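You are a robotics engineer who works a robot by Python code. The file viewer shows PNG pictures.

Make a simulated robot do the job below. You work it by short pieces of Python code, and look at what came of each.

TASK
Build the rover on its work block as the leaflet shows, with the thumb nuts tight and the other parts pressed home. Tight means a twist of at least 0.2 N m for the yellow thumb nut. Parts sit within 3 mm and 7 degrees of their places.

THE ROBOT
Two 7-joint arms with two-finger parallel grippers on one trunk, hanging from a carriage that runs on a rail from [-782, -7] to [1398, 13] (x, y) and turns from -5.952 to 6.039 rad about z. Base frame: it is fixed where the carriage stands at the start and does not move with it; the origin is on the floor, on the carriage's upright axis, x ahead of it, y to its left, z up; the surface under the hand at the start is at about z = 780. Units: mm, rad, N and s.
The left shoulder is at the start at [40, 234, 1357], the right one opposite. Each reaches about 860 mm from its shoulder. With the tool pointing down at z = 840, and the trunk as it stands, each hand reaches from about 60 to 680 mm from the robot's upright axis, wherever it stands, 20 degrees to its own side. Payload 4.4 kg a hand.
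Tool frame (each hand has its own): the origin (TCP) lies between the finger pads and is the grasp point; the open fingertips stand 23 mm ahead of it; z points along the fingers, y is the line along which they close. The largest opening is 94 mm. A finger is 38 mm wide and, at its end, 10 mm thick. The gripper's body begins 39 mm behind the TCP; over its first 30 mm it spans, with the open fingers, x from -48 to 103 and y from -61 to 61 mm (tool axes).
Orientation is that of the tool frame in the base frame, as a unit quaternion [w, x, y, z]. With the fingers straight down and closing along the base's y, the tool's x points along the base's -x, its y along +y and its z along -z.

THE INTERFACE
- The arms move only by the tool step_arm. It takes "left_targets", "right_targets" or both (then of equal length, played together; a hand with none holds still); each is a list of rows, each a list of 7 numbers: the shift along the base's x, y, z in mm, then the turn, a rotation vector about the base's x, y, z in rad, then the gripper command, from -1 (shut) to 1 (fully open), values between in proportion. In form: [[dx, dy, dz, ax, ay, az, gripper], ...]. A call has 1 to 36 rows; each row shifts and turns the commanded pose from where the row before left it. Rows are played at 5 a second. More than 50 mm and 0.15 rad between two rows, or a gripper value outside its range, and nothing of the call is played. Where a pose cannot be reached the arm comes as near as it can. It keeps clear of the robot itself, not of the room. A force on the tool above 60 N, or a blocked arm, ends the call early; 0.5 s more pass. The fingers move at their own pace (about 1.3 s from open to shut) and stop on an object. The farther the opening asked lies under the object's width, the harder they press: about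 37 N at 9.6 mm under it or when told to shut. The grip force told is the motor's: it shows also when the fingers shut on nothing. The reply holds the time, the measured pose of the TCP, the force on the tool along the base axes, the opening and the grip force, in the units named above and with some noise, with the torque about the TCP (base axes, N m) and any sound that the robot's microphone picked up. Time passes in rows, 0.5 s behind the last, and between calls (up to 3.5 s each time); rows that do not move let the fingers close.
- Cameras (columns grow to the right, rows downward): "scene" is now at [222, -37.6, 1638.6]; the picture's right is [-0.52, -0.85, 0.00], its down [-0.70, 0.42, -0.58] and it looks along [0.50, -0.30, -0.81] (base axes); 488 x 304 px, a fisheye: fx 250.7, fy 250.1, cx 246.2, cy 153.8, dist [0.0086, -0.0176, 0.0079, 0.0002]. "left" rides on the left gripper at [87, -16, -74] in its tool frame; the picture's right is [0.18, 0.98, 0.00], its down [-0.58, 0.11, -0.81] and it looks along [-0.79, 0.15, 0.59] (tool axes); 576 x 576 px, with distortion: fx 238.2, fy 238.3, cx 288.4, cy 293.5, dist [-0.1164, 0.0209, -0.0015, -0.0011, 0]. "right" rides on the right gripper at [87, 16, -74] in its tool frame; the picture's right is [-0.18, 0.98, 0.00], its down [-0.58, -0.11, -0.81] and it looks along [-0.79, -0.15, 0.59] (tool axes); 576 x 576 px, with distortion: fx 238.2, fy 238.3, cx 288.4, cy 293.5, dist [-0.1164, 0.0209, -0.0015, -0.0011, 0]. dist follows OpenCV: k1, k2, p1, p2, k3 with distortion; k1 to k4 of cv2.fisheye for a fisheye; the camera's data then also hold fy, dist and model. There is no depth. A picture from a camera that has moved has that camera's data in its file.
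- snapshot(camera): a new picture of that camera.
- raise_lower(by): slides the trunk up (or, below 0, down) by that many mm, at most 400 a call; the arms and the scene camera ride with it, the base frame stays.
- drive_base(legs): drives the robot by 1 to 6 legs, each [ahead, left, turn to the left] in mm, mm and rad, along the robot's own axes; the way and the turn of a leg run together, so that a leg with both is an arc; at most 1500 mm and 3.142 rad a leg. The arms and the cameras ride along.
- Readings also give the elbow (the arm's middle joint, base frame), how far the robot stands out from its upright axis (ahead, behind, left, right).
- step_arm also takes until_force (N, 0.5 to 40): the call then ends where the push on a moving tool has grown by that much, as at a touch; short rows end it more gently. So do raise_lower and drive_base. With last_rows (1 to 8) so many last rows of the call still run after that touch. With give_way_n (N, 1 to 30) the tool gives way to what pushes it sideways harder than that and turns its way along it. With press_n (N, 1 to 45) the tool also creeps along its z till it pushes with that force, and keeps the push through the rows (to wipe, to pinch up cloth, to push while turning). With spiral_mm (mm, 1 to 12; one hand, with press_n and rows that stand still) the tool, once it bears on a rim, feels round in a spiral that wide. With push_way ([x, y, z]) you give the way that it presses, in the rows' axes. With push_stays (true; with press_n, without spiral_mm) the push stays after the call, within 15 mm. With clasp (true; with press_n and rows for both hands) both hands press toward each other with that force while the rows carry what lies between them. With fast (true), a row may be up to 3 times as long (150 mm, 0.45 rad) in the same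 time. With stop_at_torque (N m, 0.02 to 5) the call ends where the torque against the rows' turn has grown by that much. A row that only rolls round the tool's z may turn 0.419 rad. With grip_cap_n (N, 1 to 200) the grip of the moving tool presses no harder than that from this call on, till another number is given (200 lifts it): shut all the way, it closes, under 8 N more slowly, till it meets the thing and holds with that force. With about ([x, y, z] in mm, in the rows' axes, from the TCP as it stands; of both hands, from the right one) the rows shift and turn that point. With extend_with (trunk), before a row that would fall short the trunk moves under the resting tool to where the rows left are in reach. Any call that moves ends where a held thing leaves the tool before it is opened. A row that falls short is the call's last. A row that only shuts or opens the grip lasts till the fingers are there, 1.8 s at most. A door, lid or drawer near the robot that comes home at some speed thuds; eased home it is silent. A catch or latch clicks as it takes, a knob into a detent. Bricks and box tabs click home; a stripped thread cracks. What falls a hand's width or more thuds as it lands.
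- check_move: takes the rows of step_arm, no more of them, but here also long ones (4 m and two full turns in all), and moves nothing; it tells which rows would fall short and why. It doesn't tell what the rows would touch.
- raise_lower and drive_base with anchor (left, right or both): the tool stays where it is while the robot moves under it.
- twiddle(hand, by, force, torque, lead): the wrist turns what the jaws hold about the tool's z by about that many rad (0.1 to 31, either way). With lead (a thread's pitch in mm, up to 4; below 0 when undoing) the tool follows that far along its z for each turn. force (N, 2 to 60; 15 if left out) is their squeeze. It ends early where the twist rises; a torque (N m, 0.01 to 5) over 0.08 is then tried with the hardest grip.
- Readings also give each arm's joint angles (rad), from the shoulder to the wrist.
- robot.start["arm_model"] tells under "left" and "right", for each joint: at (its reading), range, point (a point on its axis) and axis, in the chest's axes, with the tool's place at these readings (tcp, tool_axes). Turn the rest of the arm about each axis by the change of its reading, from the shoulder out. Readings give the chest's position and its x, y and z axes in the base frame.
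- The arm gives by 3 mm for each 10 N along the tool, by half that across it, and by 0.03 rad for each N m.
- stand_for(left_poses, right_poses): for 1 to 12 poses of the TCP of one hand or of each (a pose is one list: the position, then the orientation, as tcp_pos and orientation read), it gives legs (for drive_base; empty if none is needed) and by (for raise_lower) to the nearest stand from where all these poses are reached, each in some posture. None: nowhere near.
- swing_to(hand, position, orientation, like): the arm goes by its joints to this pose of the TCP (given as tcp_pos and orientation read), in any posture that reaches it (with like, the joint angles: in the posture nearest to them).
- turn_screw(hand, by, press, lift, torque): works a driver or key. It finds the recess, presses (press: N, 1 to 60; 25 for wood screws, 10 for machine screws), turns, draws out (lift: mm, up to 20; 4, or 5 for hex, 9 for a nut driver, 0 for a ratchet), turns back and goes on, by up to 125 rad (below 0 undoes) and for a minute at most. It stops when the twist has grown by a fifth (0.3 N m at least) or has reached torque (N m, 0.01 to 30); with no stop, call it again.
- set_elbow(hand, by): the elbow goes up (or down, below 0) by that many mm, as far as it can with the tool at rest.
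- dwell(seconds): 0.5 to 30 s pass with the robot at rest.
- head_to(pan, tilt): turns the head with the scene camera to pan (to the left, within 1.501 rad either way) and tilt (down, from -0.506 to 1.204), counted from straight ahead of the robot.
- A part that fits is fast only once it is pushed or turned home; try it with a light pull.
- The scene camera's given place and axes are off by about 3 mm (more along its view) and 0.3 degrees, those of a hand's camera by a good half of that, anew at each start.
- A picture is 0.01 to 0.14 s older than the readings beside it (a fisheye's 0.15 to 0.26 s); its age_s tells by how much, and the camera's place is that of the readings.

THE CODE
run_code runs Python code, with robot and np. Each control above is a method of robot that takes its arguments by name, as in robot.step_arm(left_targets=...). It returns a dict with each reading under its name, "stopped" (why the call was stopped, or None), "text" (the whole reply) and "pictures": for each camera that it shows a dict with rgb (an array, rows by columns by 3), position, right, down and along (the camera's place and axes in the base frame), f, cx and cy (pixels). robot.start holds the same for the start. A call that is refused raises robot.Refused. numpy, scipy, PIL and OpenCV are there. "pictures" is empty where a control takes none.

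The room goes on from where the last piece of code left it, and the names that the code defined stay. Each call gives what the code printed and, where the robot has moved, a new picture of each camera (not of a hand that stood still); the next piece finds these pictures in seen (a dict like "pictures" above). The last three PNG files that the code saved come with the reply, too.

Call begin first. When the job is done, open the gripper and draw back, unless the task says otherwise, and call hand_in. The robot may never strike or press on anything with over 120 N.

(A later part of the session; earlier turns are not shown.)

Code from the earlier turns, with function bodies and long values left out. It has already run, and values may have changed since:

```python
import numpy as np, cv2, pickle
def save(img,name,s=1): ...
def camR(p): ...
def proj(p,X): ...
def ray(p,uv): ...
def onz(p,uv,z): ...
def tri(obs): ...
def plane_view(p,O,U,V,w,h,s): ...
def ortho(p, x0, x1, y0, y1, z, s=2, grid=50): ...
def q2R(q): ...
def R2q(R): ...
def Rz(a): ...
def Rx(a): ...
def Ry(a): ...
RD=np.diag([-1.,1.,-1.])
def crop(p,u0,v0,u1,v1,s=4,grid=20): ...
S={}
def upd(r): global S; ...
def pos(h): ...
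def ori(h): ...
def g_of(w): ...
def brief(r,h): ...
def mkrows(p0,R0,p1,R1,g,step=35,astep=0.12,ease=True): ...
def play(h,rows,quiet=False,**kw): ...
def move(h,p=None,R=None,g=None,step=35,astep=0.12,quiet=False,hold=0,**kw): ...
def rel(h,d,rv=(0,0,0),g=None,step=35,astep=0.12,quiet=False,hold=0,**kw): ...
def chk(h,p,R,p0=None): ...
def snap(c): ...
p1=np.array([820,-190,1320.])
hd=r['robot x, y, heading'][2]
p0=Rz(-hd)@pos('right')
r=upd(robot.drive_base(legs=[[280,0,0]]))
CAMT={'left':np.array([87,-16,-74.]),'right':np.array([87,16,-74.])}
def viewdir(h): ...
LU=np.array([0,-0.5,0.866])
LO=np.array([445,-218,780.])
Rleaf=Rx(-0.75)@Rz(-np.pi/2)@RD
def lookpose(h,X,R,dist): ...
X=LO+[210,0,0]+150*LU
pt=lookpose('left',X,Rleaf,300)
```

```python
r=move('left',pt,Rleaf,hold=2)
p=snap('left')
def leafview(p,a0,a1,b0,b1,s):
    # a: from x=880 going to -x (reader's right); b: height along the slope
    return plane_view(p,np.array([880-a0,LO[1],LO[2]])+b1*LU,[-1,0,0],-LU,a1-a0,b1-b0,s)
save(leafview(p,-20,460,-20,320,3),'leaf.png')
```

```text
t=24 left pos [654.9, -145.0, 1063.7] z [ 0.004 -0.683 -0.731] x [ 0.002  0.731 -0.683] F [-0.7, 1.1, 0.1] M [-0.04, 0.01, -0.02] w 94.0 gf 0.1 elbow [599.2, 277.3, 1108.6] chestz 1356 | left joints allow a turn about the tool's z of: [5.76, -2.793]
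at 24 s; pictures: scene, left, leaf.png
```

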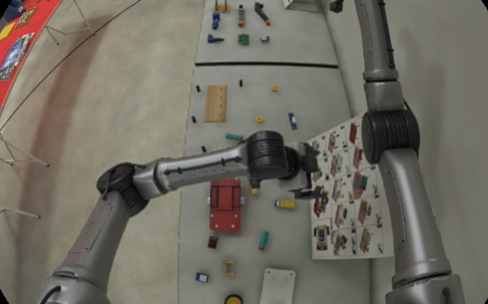

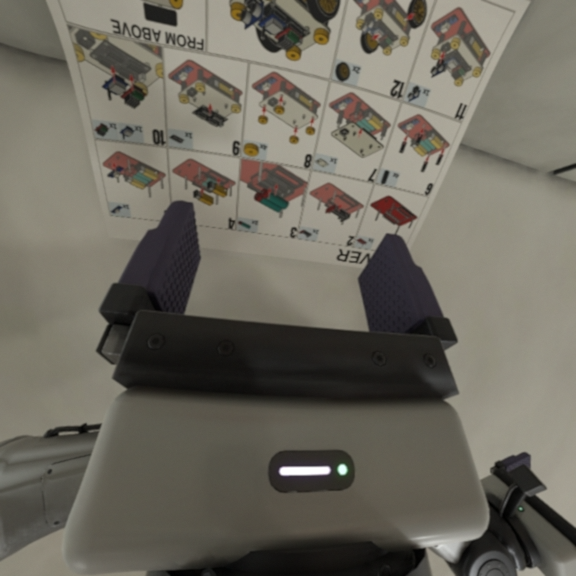

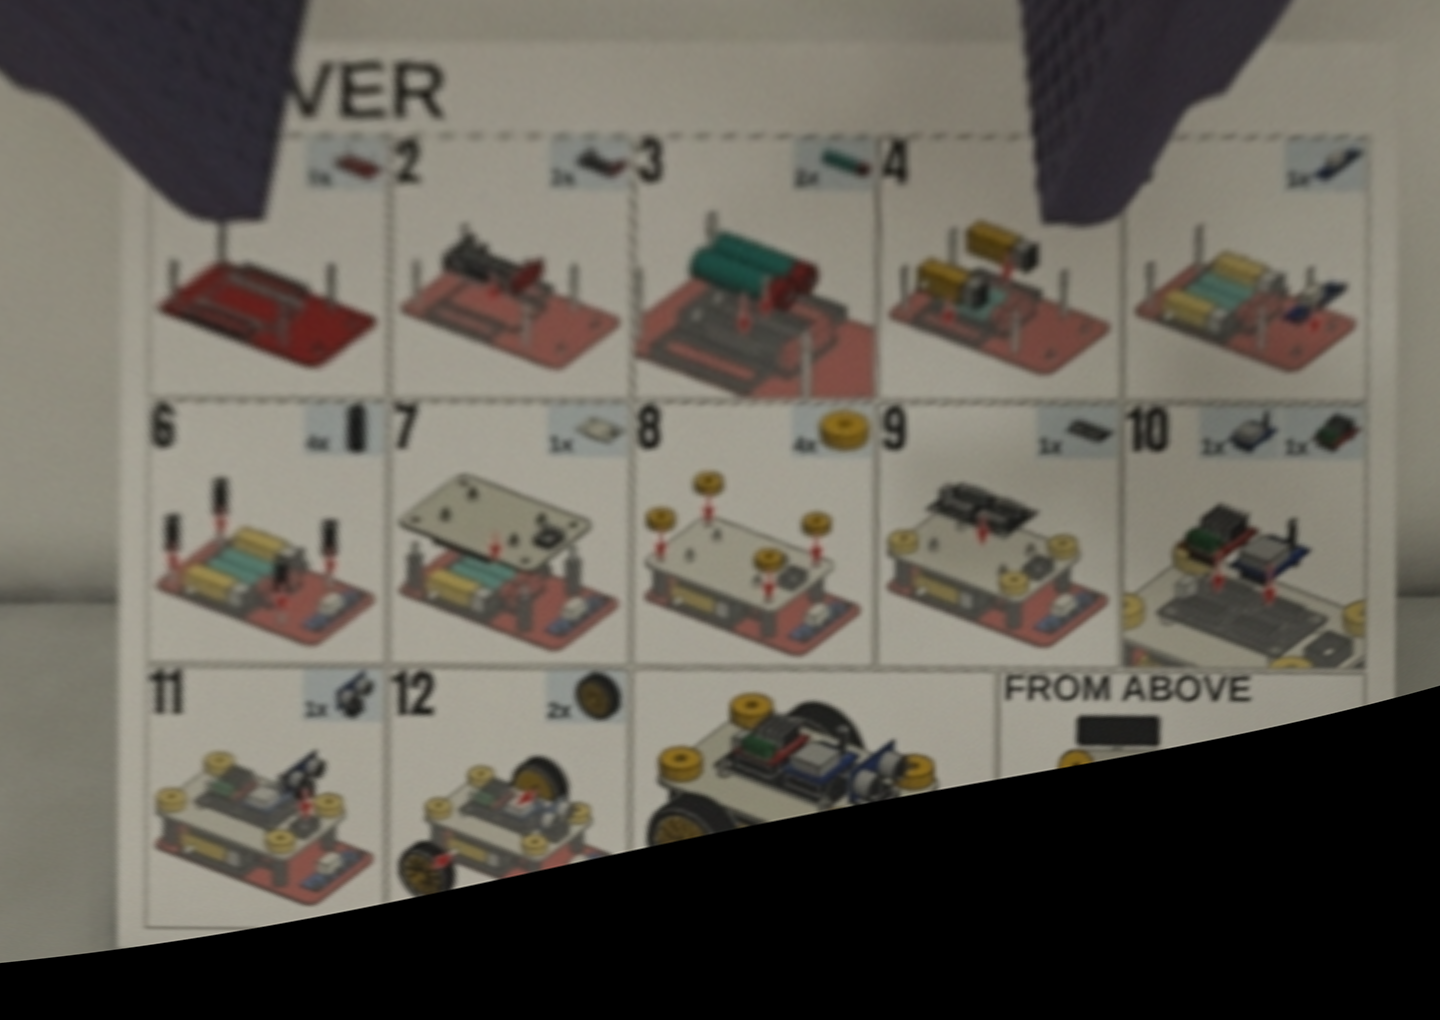

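```python
LP={}
def lookleaf(a,b,dist=158):
    X=np.array([880-a,LO[1],LO[2]])+b*LU
    move('left',lookpose('left',X,Rleaf,dist),Rleaf,hold=2,quiet=True)
    return snap('left')
cols=[69,150,231,312,394]
out=[]
for i,a in enumerate(cols):
    p=lookleaf(a,228); LP[i+1]=p
    out.append(leafview(p,a-44,a+44,183,279,8))
brief(S,'left')
save(np.hstack(out[:2]),'l1.png'); save(np.hstack(out[2:4]),'l2.png'); save(out[4],'l3.png')
```

```text
t=28 left pos [736.9, -307.9, 1060.7] z [ 0.001 -0.684 -0.73 ] x [-0.001  0.73  -0.684] F [-1.0, -0.1, 0.5] M [0.0, 0.0, 0.0] w 94.0 gf 0.1 elbow [643.7, 115.5, 1220.0] chestz 1358 | left hand out of reach, approached as far as the arm can: row 1 (row 1: the arm would meet the other arm; short by 17.0 mm and 0.0 rad) | left joints allow a turn about the tool's z of: [2.618, -3.491]
at 29 s; pictures: scene, left, l1.png, l2.png, l3.png
```

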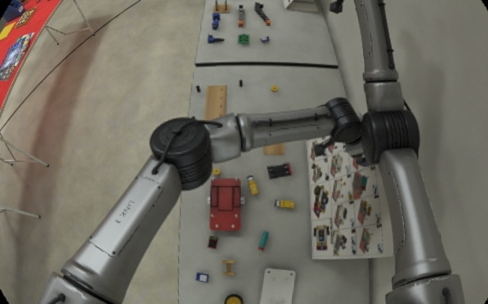

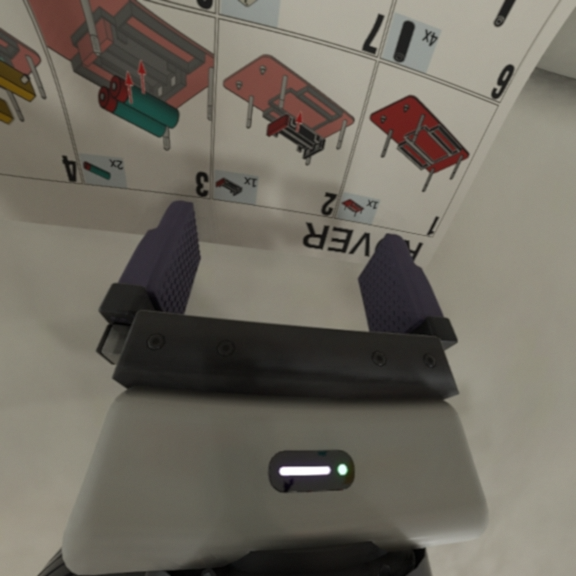

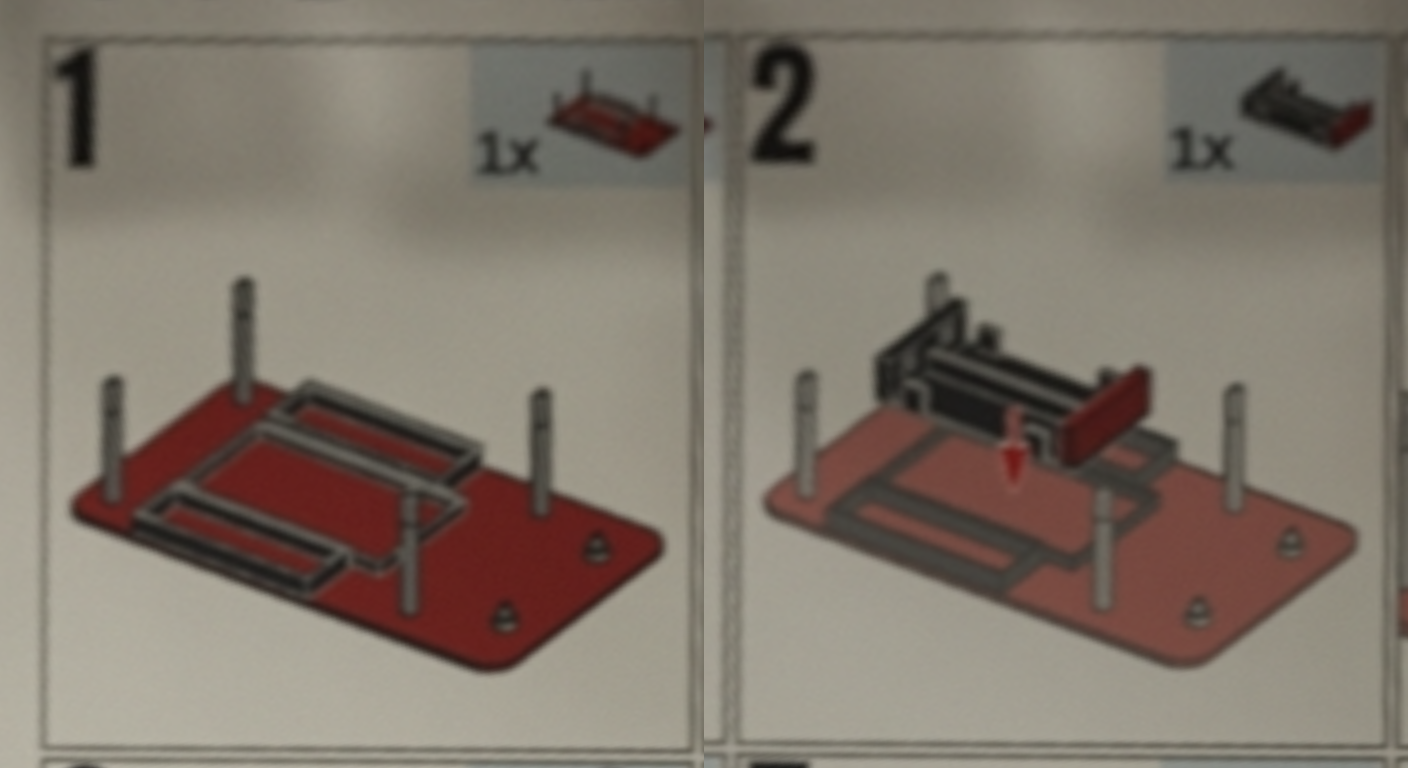

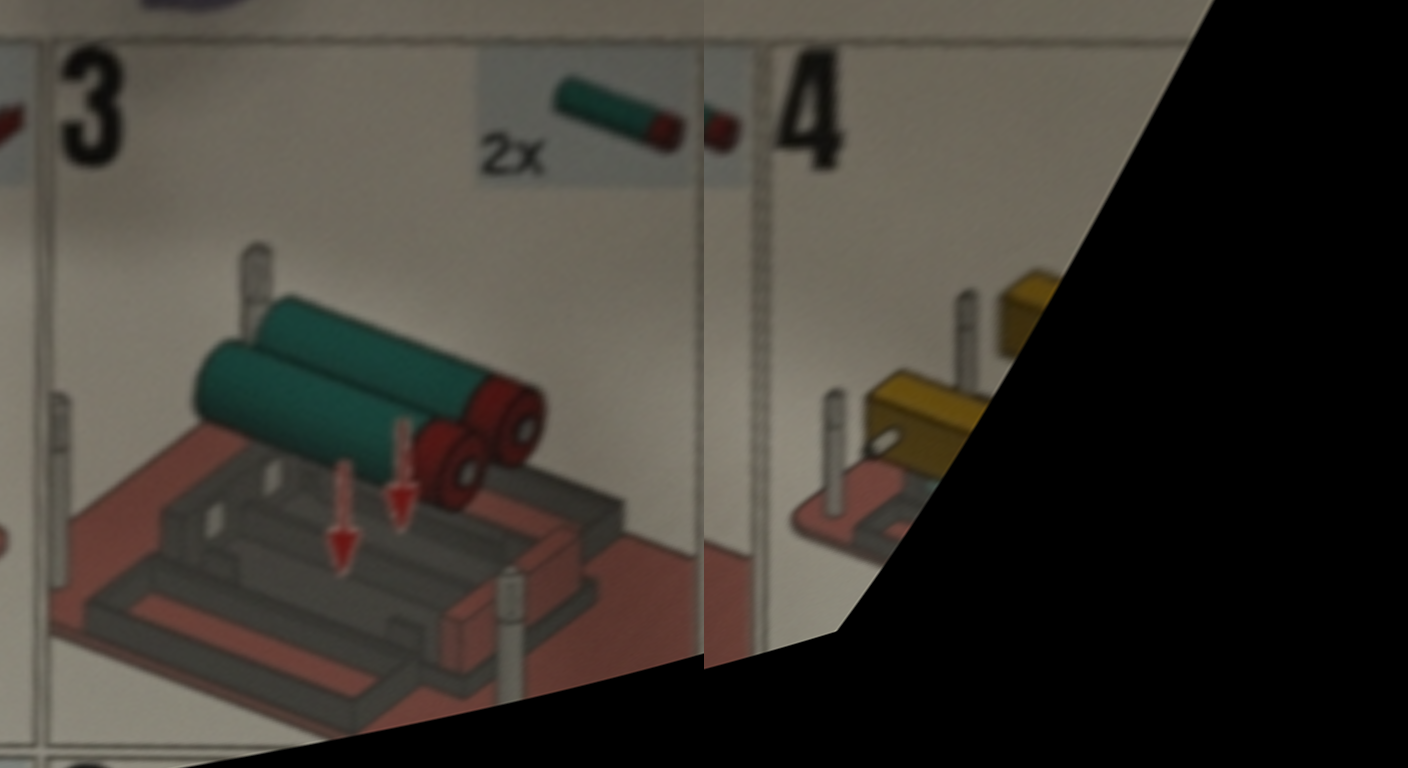

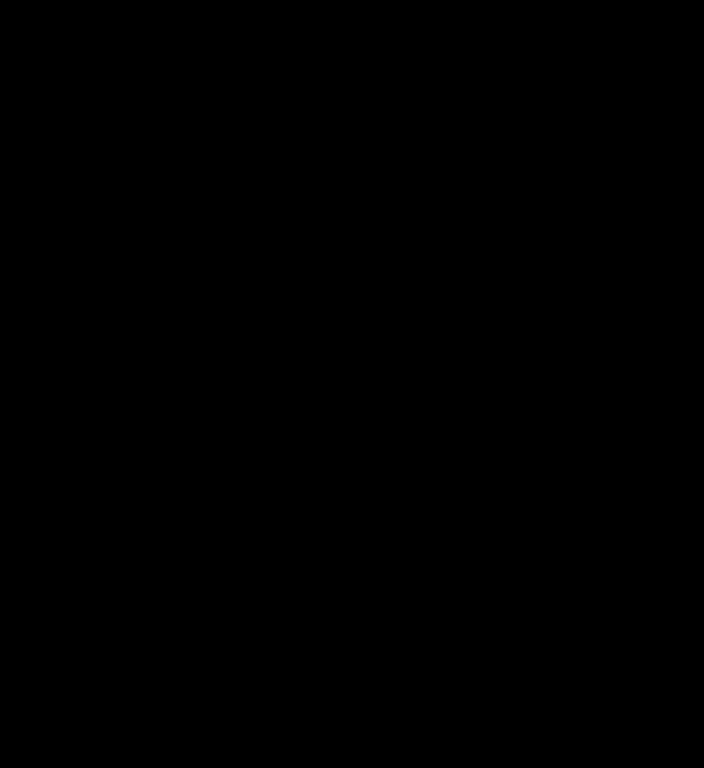

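```python
move('left',[737,-230,1060],Rleaf)
for k in range(1,4):
    t=k/3
    a=0.4*t
    sh=np.array([316,-234,1357.])
    r=move('right',sh+Ry(-a)@(np.array([1105.8,-227,1341])-sh),Ry(-1.2-a)@RD); print(r['stands out'])
    if r['stands out'][3]>425: break
```

```text
t=30 left pos [736.8, -229.5, 1059.6] z [ 0.002 -0.685 -0.729] x [-0.001  0.729 -0.685] F [-0.3, -0.5, -0.5] M [0.04, 0.0, -0.01] w 94.0 gf 0.1 elbow [666.7, 196.6, 1216.2] chestz 1355 | left joints allow a turn about the tool's z of: [2.793, -1.92]
t=31 right pos [1100.5, -227.6, 1445.8] z [ 0.97  -0.004 -0.241] x [-0.241  0.005 -0.97 ] F [0.1, 0.1, 0.0] M [0.01, 0.01, 0.03] w 93.9 gf 0.1 elbow [686.3, -262.4, 1286.9] chestz 1355 | right joints allow a turn about the tool's z of: [3.491, -4.538]
[850.0, 94.0, 293.0, 330.0]
t=32 right pos [1081.5, -225.1, 1550.1] z [ 0.995  0.004 -0.102] x [-0.102 -0.004 -0.995] F [-0.1, -1.0, -0.4] M [0.03, 0.0, 0.01] w 93.9 gf 0.0 elbow [694.3, -261.8, 1330.2] chestz 1355 | right joints allow a turn about the tool's z of: [3.491, -4.712]
[829.0, 94.0, 293.0, 328.0]
t=34 right pos [1050.6, -228.9, 1649.9] z [ 1.    -0.001  0.028] x [ 0.028 -0.004 -1.   ] F [-0.2, 0.7, -0.8] M [0.03, 0.01, 0.0] w 93.9 gf 0.0 elbow [693.6, -259.5, 1387.7] chestz 1355 | right joints allow a turn about the tool's z of: [3.491, -4.712]
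[796.0, 94.0, 293.0, 326.0]
at 34 s; pictures: scene, right, left
```

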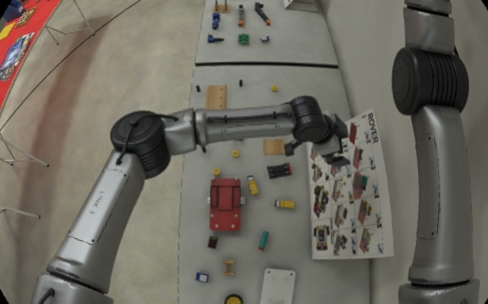

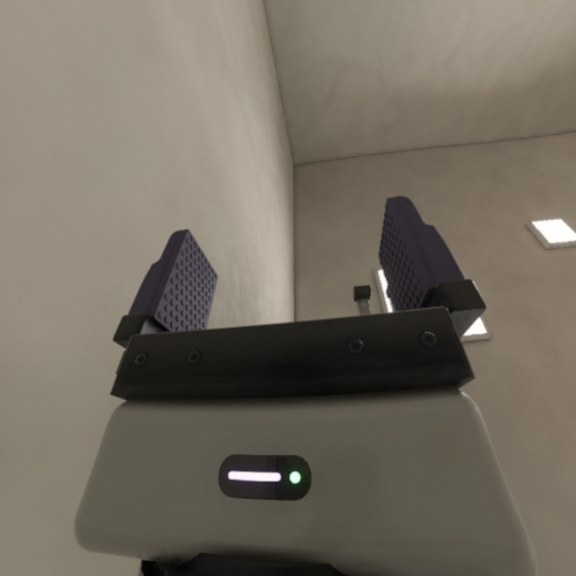

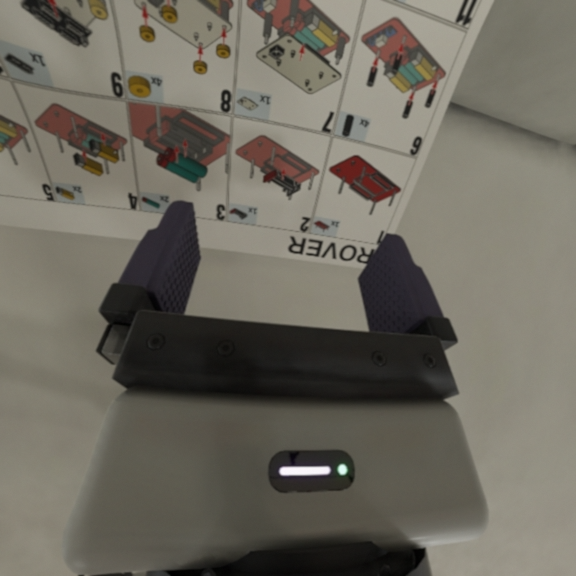

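```python
class Halt(Exception): pass
def go(h,p=None,R=None,g=None,tol=6,**kw):
    r=move(h,p,R,g,**kw)
    if r.get('stopped') or 'out of reach' in r['text'] or (p is not None and np.linalg.norm(pos(h)-p)>tol):
        brief(r,h); raise Halt('move fell short')
    return r
def avgsnap(c,n=3):
    ps=[snap(c) for i in range(n)]
    p=dict(ps[-1]); p['rgb']=np.clip(np.mean([q['rgb'].astype(np.float32) for q in ps],0)+0.5,0,255).astype(np.uint8)
    p['position']=np.mean([q['position'] for q in ps],0)
    return p
def enh(im,gain=1.5,sig=4,amt=0.8):
    f=im.astype(np.float32); f=f+amt*(f-cv2.GaussianBlur(f,(0,0),sig))
    return np.clip(f*gain,0,255).astype(np.uint8)
def lookleaf(a,b,dist=158):
    X=np.array([880-a,LO[1],LO[2]])+b*LU
    go('left',lookpose('left',X,Rleaf,dist),Rleaf,hold=2,quiet=True)
    return avgsnap('left')
out=[]
for n,a,b in [(4,312,231),(5,394,231),(10,394,142),(9,312,142),(8,231,142),(7,150,142)]:
    p=lookleaf(a,b-6); LP[n]=p
    out.append(enh(leafview(p,a-44,a+44,b-48,b+48,8)))
brief(S,'left')
save(np.hstack(out[:2]),'l1.png'); save(np.hstack(out[2:4]),'l2.png'); save(np.hstack(out[4:]),'l3.png')
```

```text
t=43 left pos [736.3, -262.0, 981.0] z [ 0.    -0.678 -0.735] x [-0.004  0.735 -0.678] F [-1.1, -0.5, -0.5] M [-0.02, -0.01, -0.03] w 94.0 gf 0.1 elbow [646.2, 146.9, 1202.8] chestz 1356 | left joints allow a turn about the tool's z of: [2.618, -3.665]
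at 43 s; pictures: scene, left, l1.png, l2.png, l3.png
```

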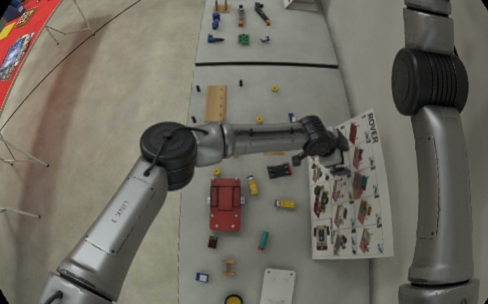

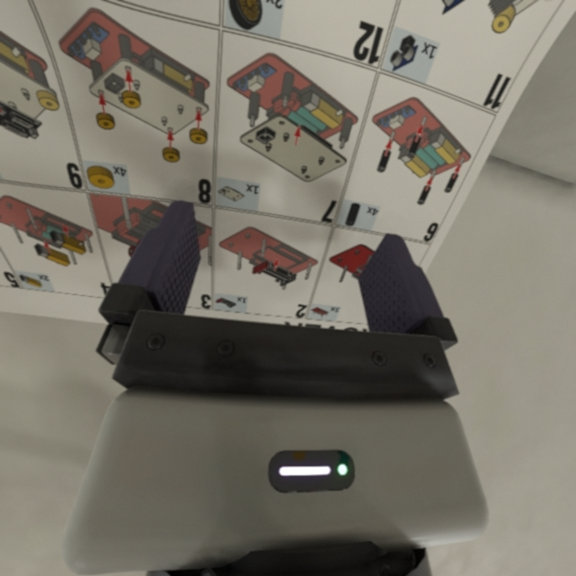

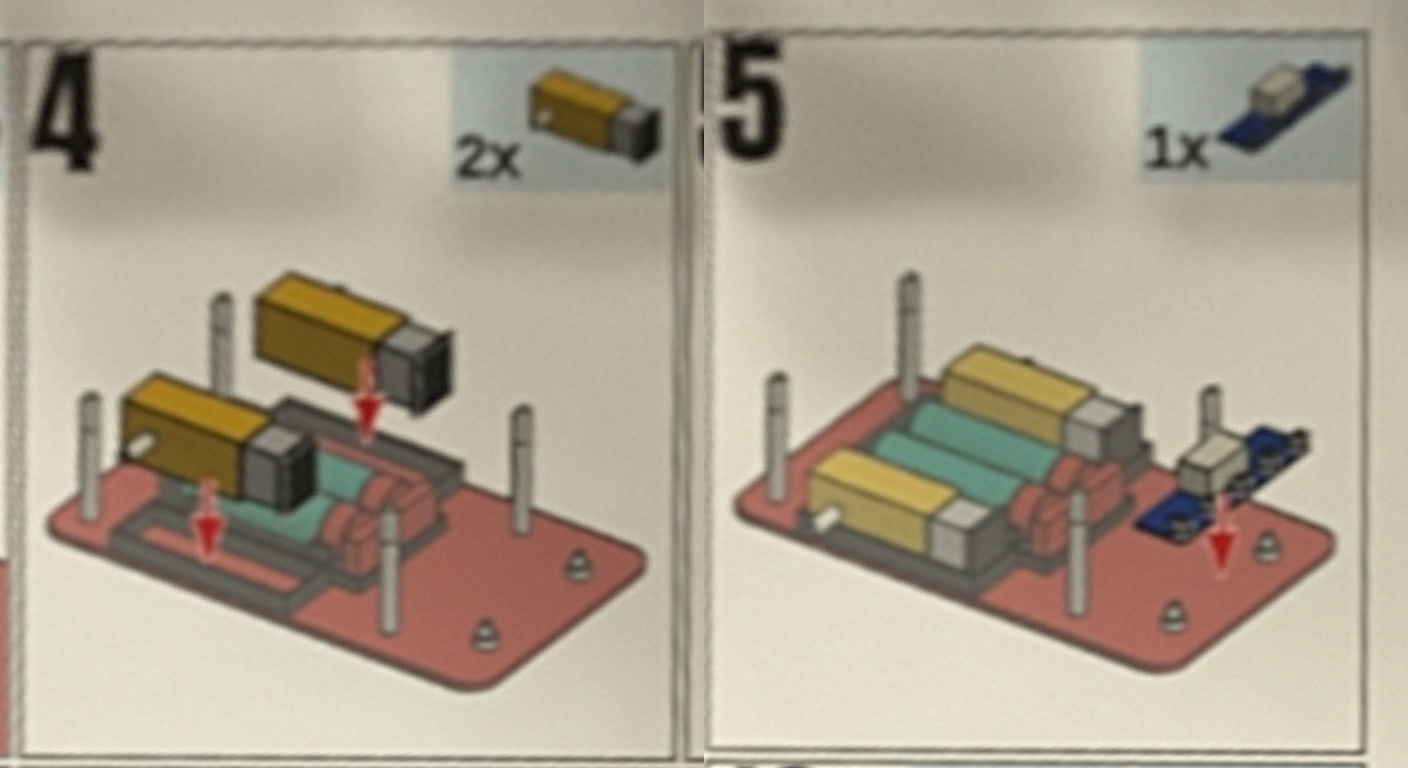

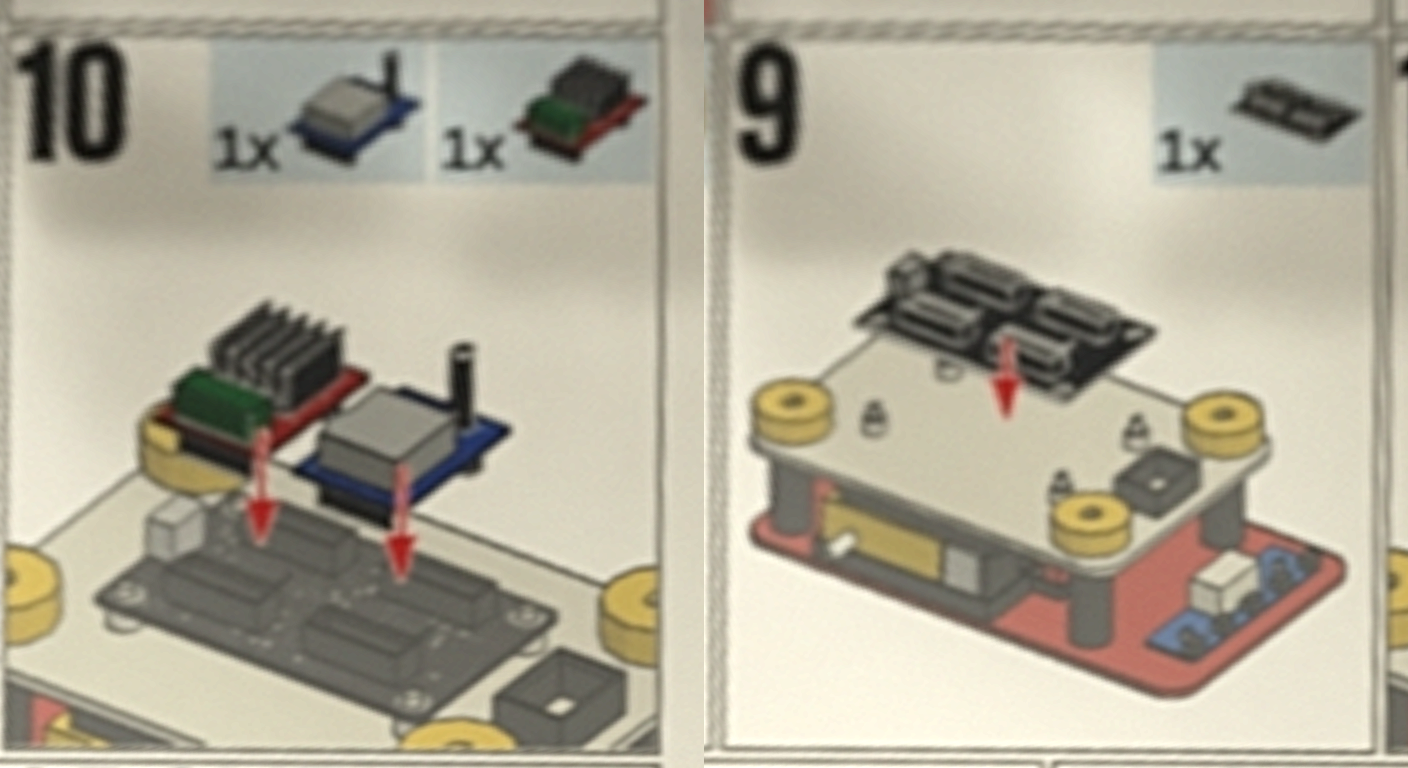

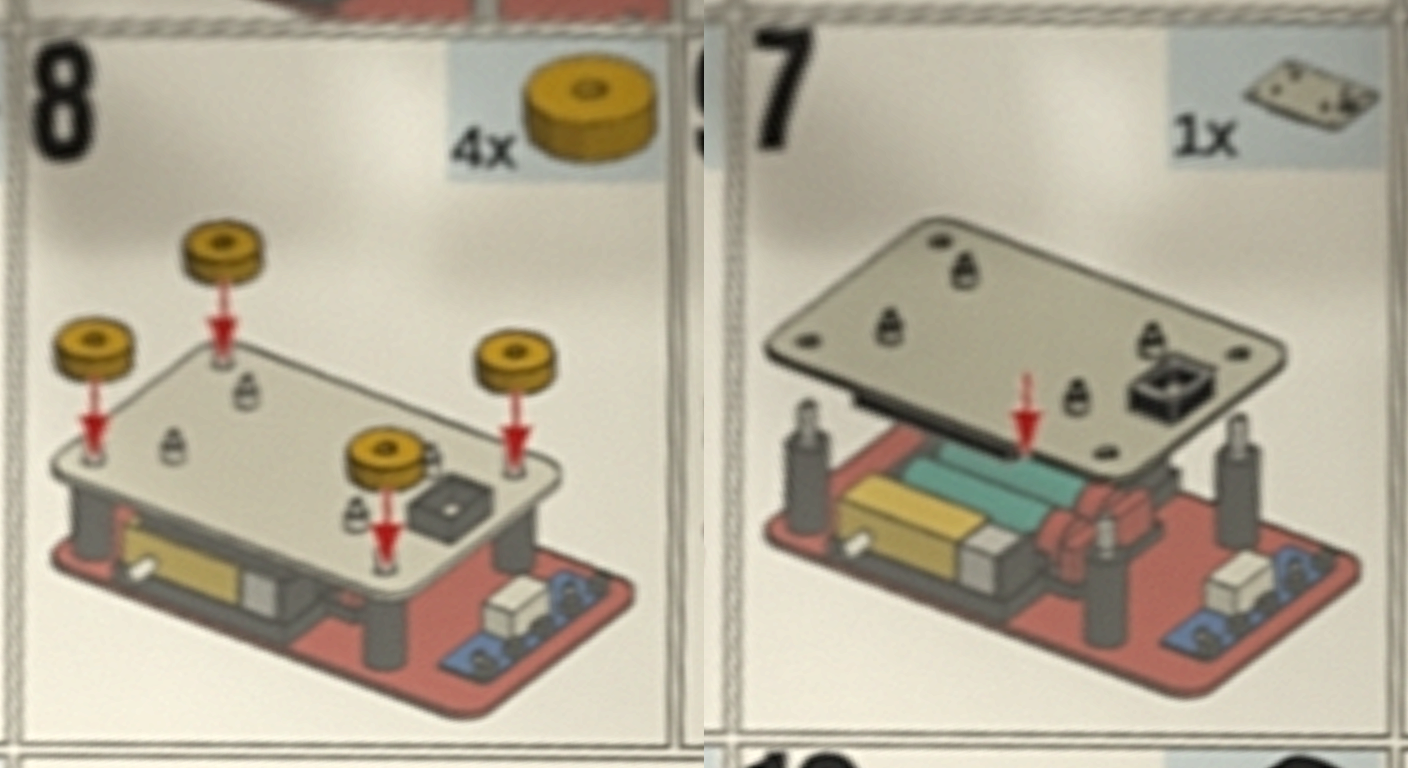

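```python
out=[]
for n,a,b,w in [(6,69,142,44),(11,69,54,44),(12,150,54,44),(13,251,54,64),(14,373,54,64)]:
    p=lookleaf(a,b-4); LP[n]=p
    out.append(enh(leafview(p,a-w,a+w,b-48,b+48,6 if w==44 else 10),sig=3 if w==44 else 5))
brief(S,'left')
save(np.hstack(out[:3]),'l1.png'); save(out[3],'l2.png'); save(out[4],'l3.png')
pickle.dump(LP,open('LP.pkl','wb'))
```

```text
t=50 left pos [514.7, -219.4, 906.2] z [ 0.004 -0.678 -0.735] x [ 0.     0.735 -0.678] F [-0.1, -0.9, -0.3] M [0.01, -0.03, 0.02] w 94.0 gf 0.2 elbow [567.0, 208.1, 1082.3] chestz 1356 | left joints allow a turn about the tool's z of: [4.712, -2.618]
at 50 s; pictures: scene, left, l1.png, l2.png, l3.png
```

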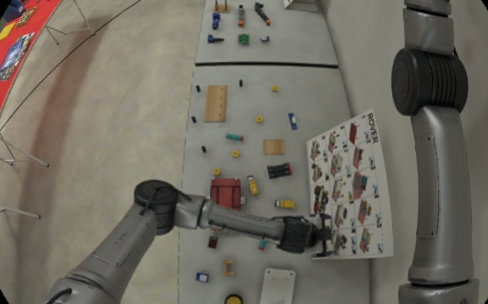

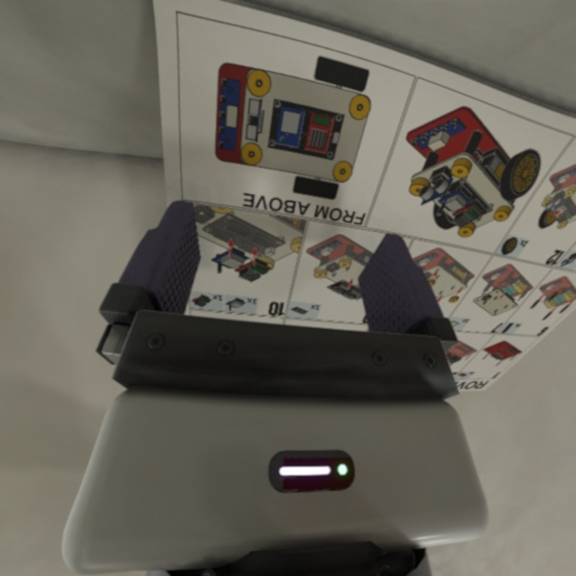

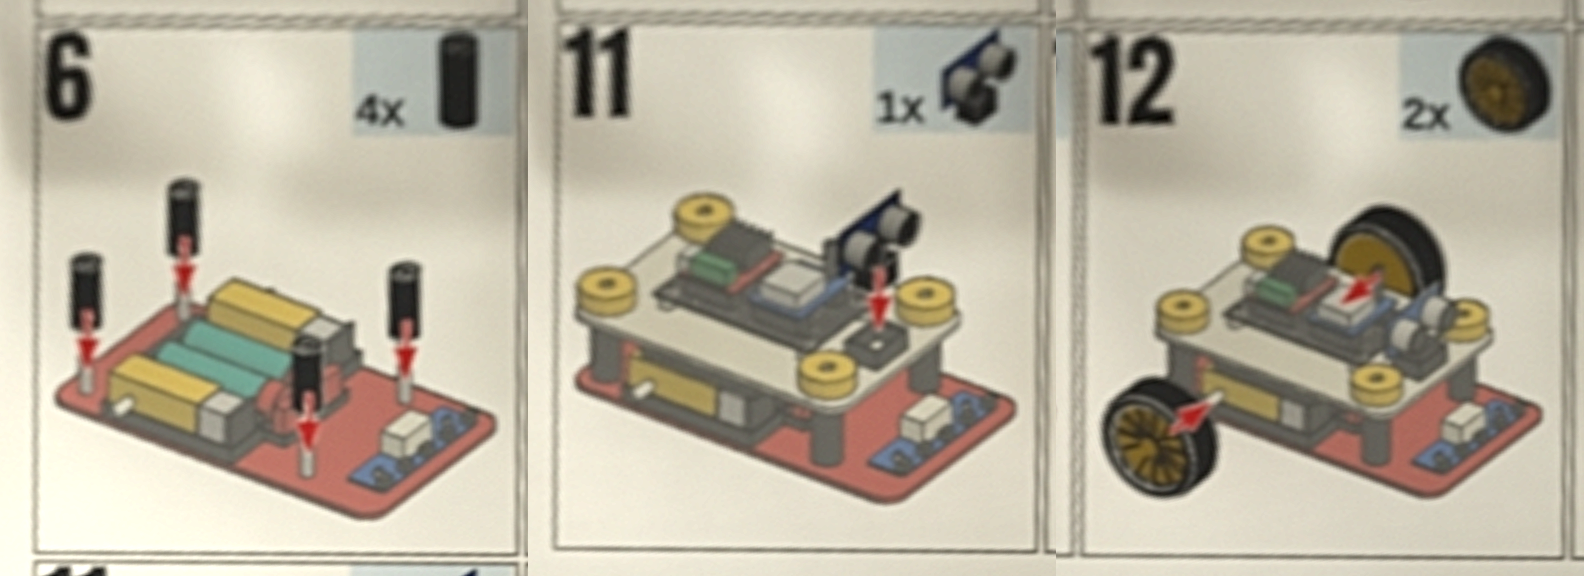

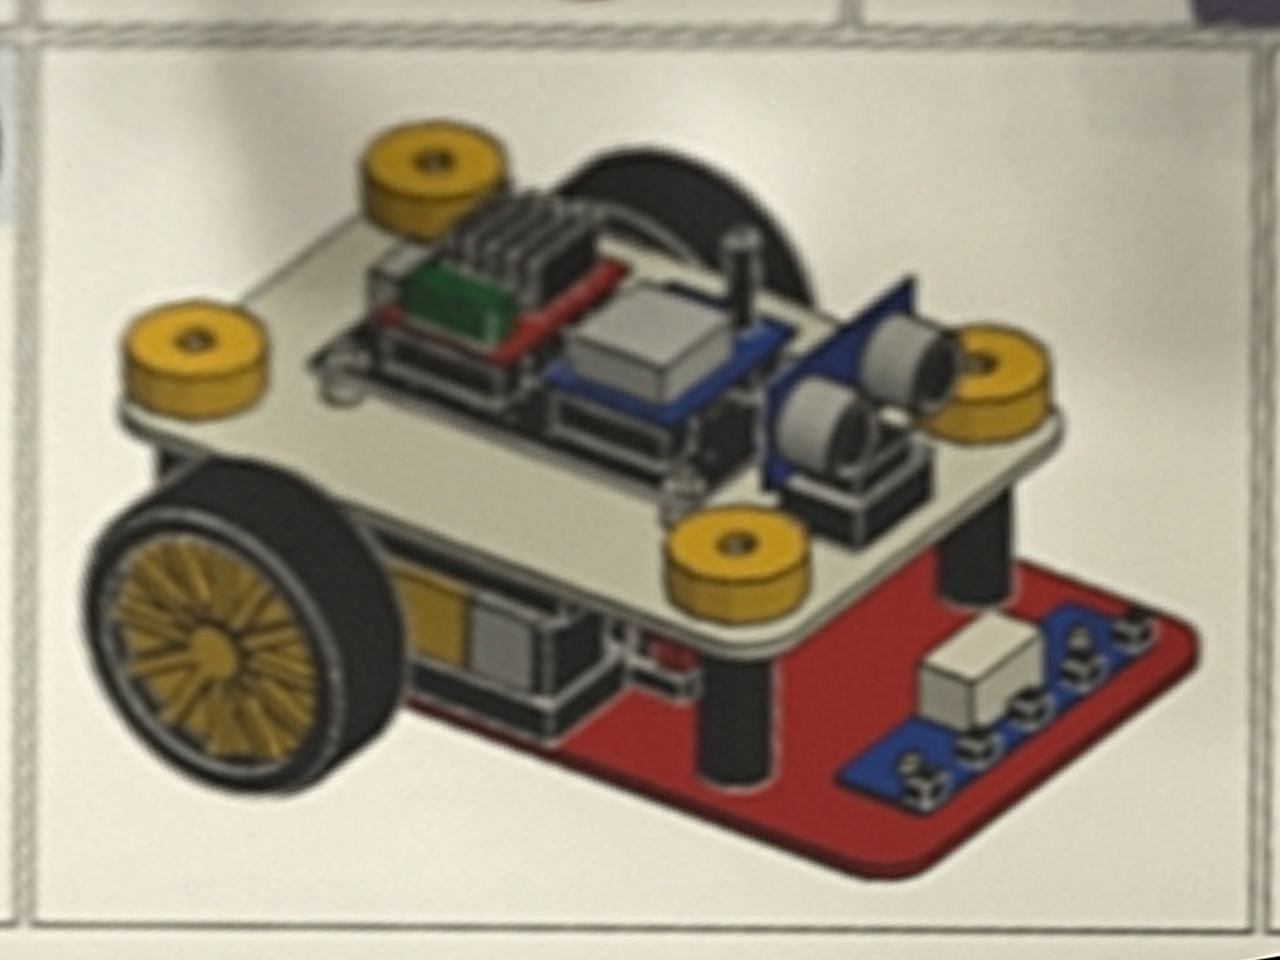

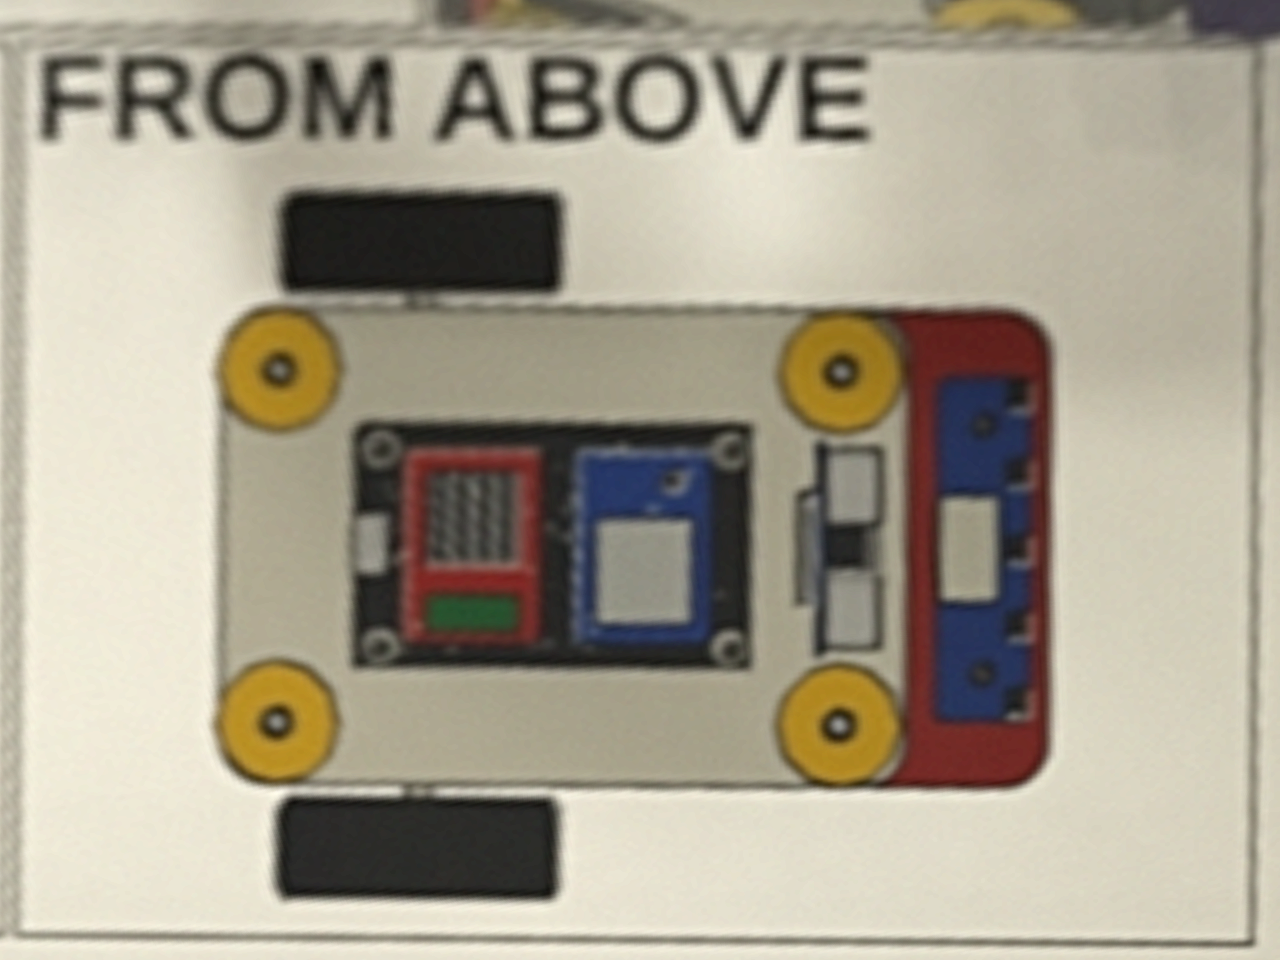

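```python
go('left',[520,-120,1000],Rleaf,quiet=True)
def RY(yaw,tilt=0): return Rz(yaw)@Ry(tilt)@RD   # yaw 0: camera on the -x side, looking to +x; tilt>0 leans the fingers back toward the camera side
V={}
def view(name,X,yaw,dist,tilt=0.3,h='left',n=3):
    R=RY(yaw,tilt); pt=lookpose(h,X,R,dist)
    go(h,pt,R,hold=2,quiet=True)
    p=avgsnap(h,n); p['tcp']=pos(h); p['R']=ori(h); V[name]=p
    return p
print(RY(0,0.3)@viewdir('left'))
p=view('ch0',[650,75,810],0,260)
brief(S,'left')
save(enh(ortho(p,520,800,-50,180,812,5,50),1.2),'o1.png')
```

```text
[ 0.005  0.056 -0.998]
t=55 left pos [709.2, 75.4, 971.2] z [-0.297 -0.001 -0.955] x [-0.955 -0.006  0.297] F [-0.7, 0.4, -0.8] M [0.0, 0.02, -0.01] w 94.0 gf 0.0 elbow [610.3, 364.9, 1163.7] chestz 1356 | left joints allow a turn about the tool's z of: [4.189, -1.92]
at 55 s; pictures: scene, left, o1.png
```

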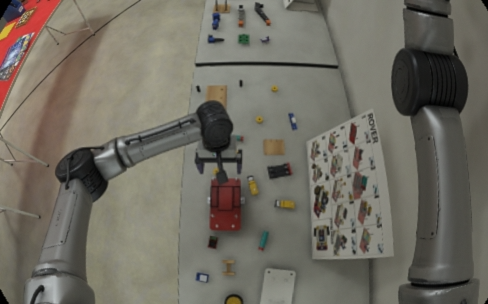

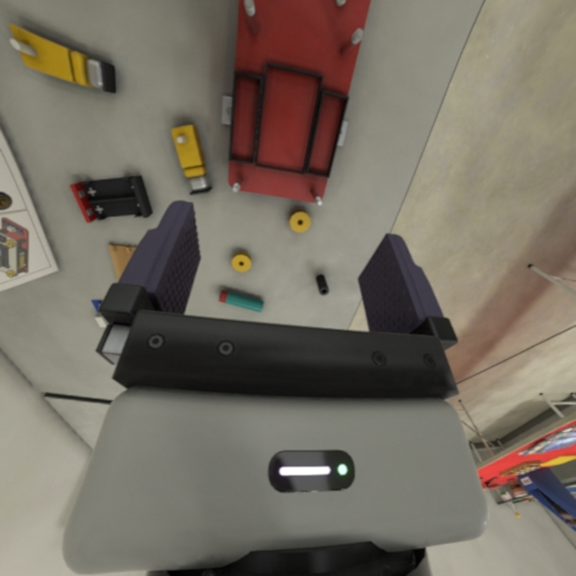

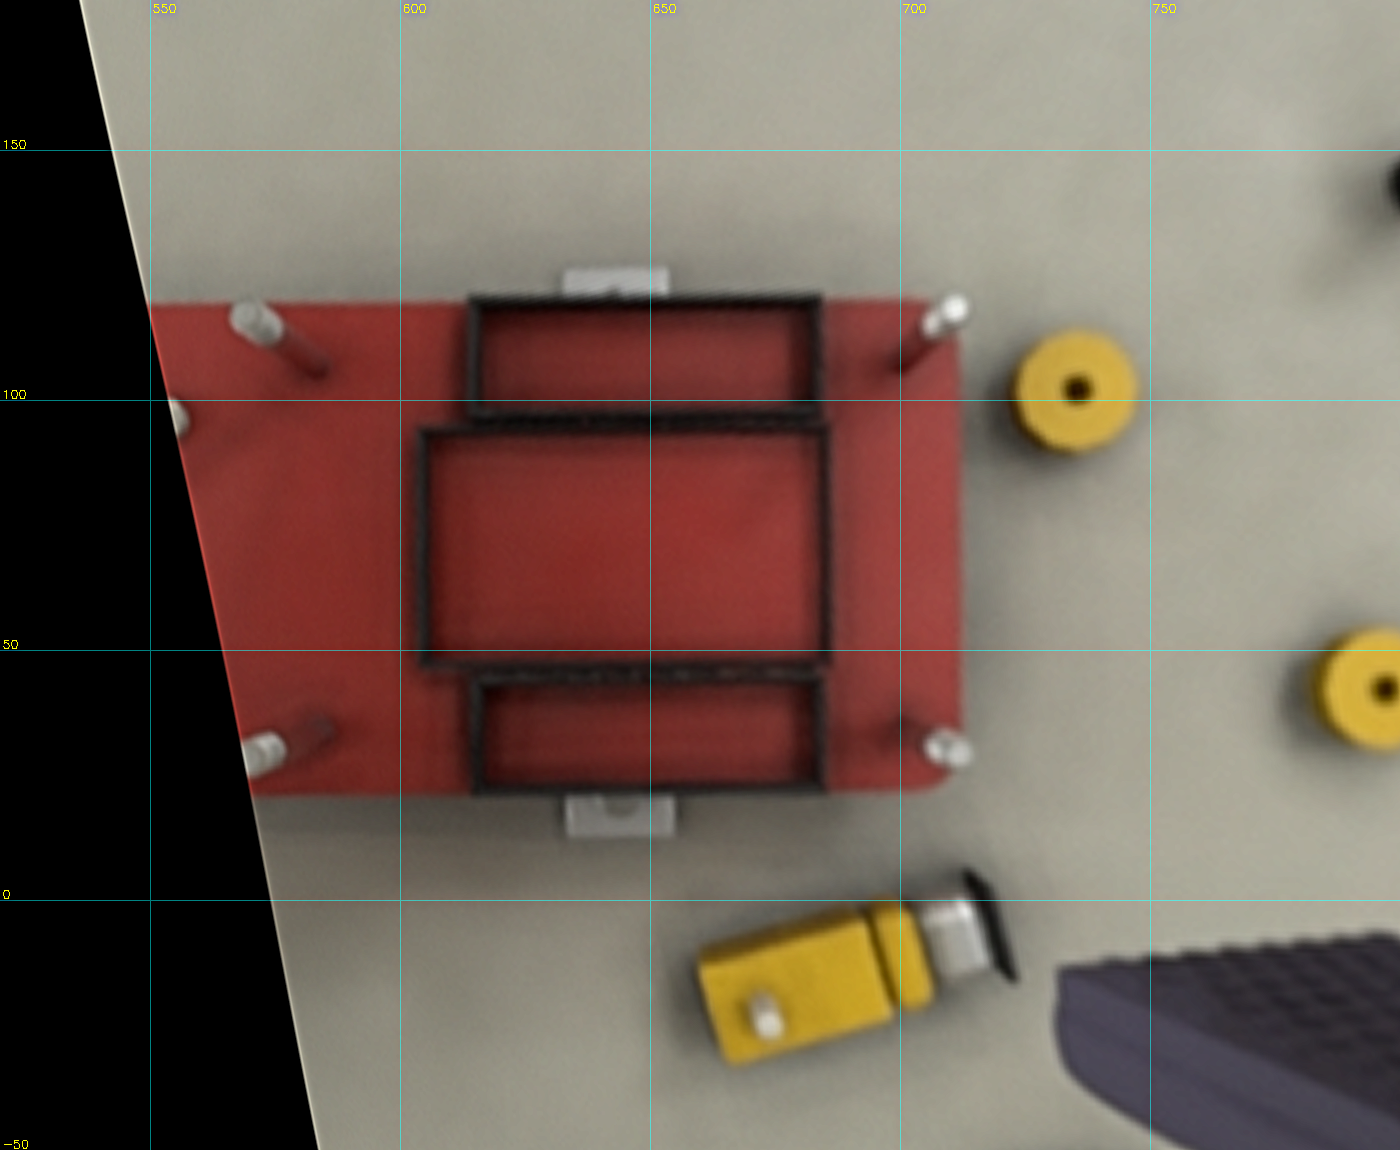

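```python
p=view('s1',[760,-80,790],0,240)
save(enh(ortho(p,640,920,-200,30,795,5,50),1.2),'o1.png')
r=upd(robot.drive_base(legs=[[250,0,0]])); print(r['robot x, y, heading'])
p=view('s2',[940,-80,790],0,260)
save(enh(ortho(p,820,1160,-220,100,790,4,50),1.2),'o2.png')
p=view('s3',[960,120,790],0,280)
save(enh(ortho(p,800,1180,-10,240,790,4,50),1.2),'o3.png')
```

```text
[527.1, 6.1, -0.002]
at 63 s; pictures: scene, right, left, o1.png, o2.png, o3.png
```

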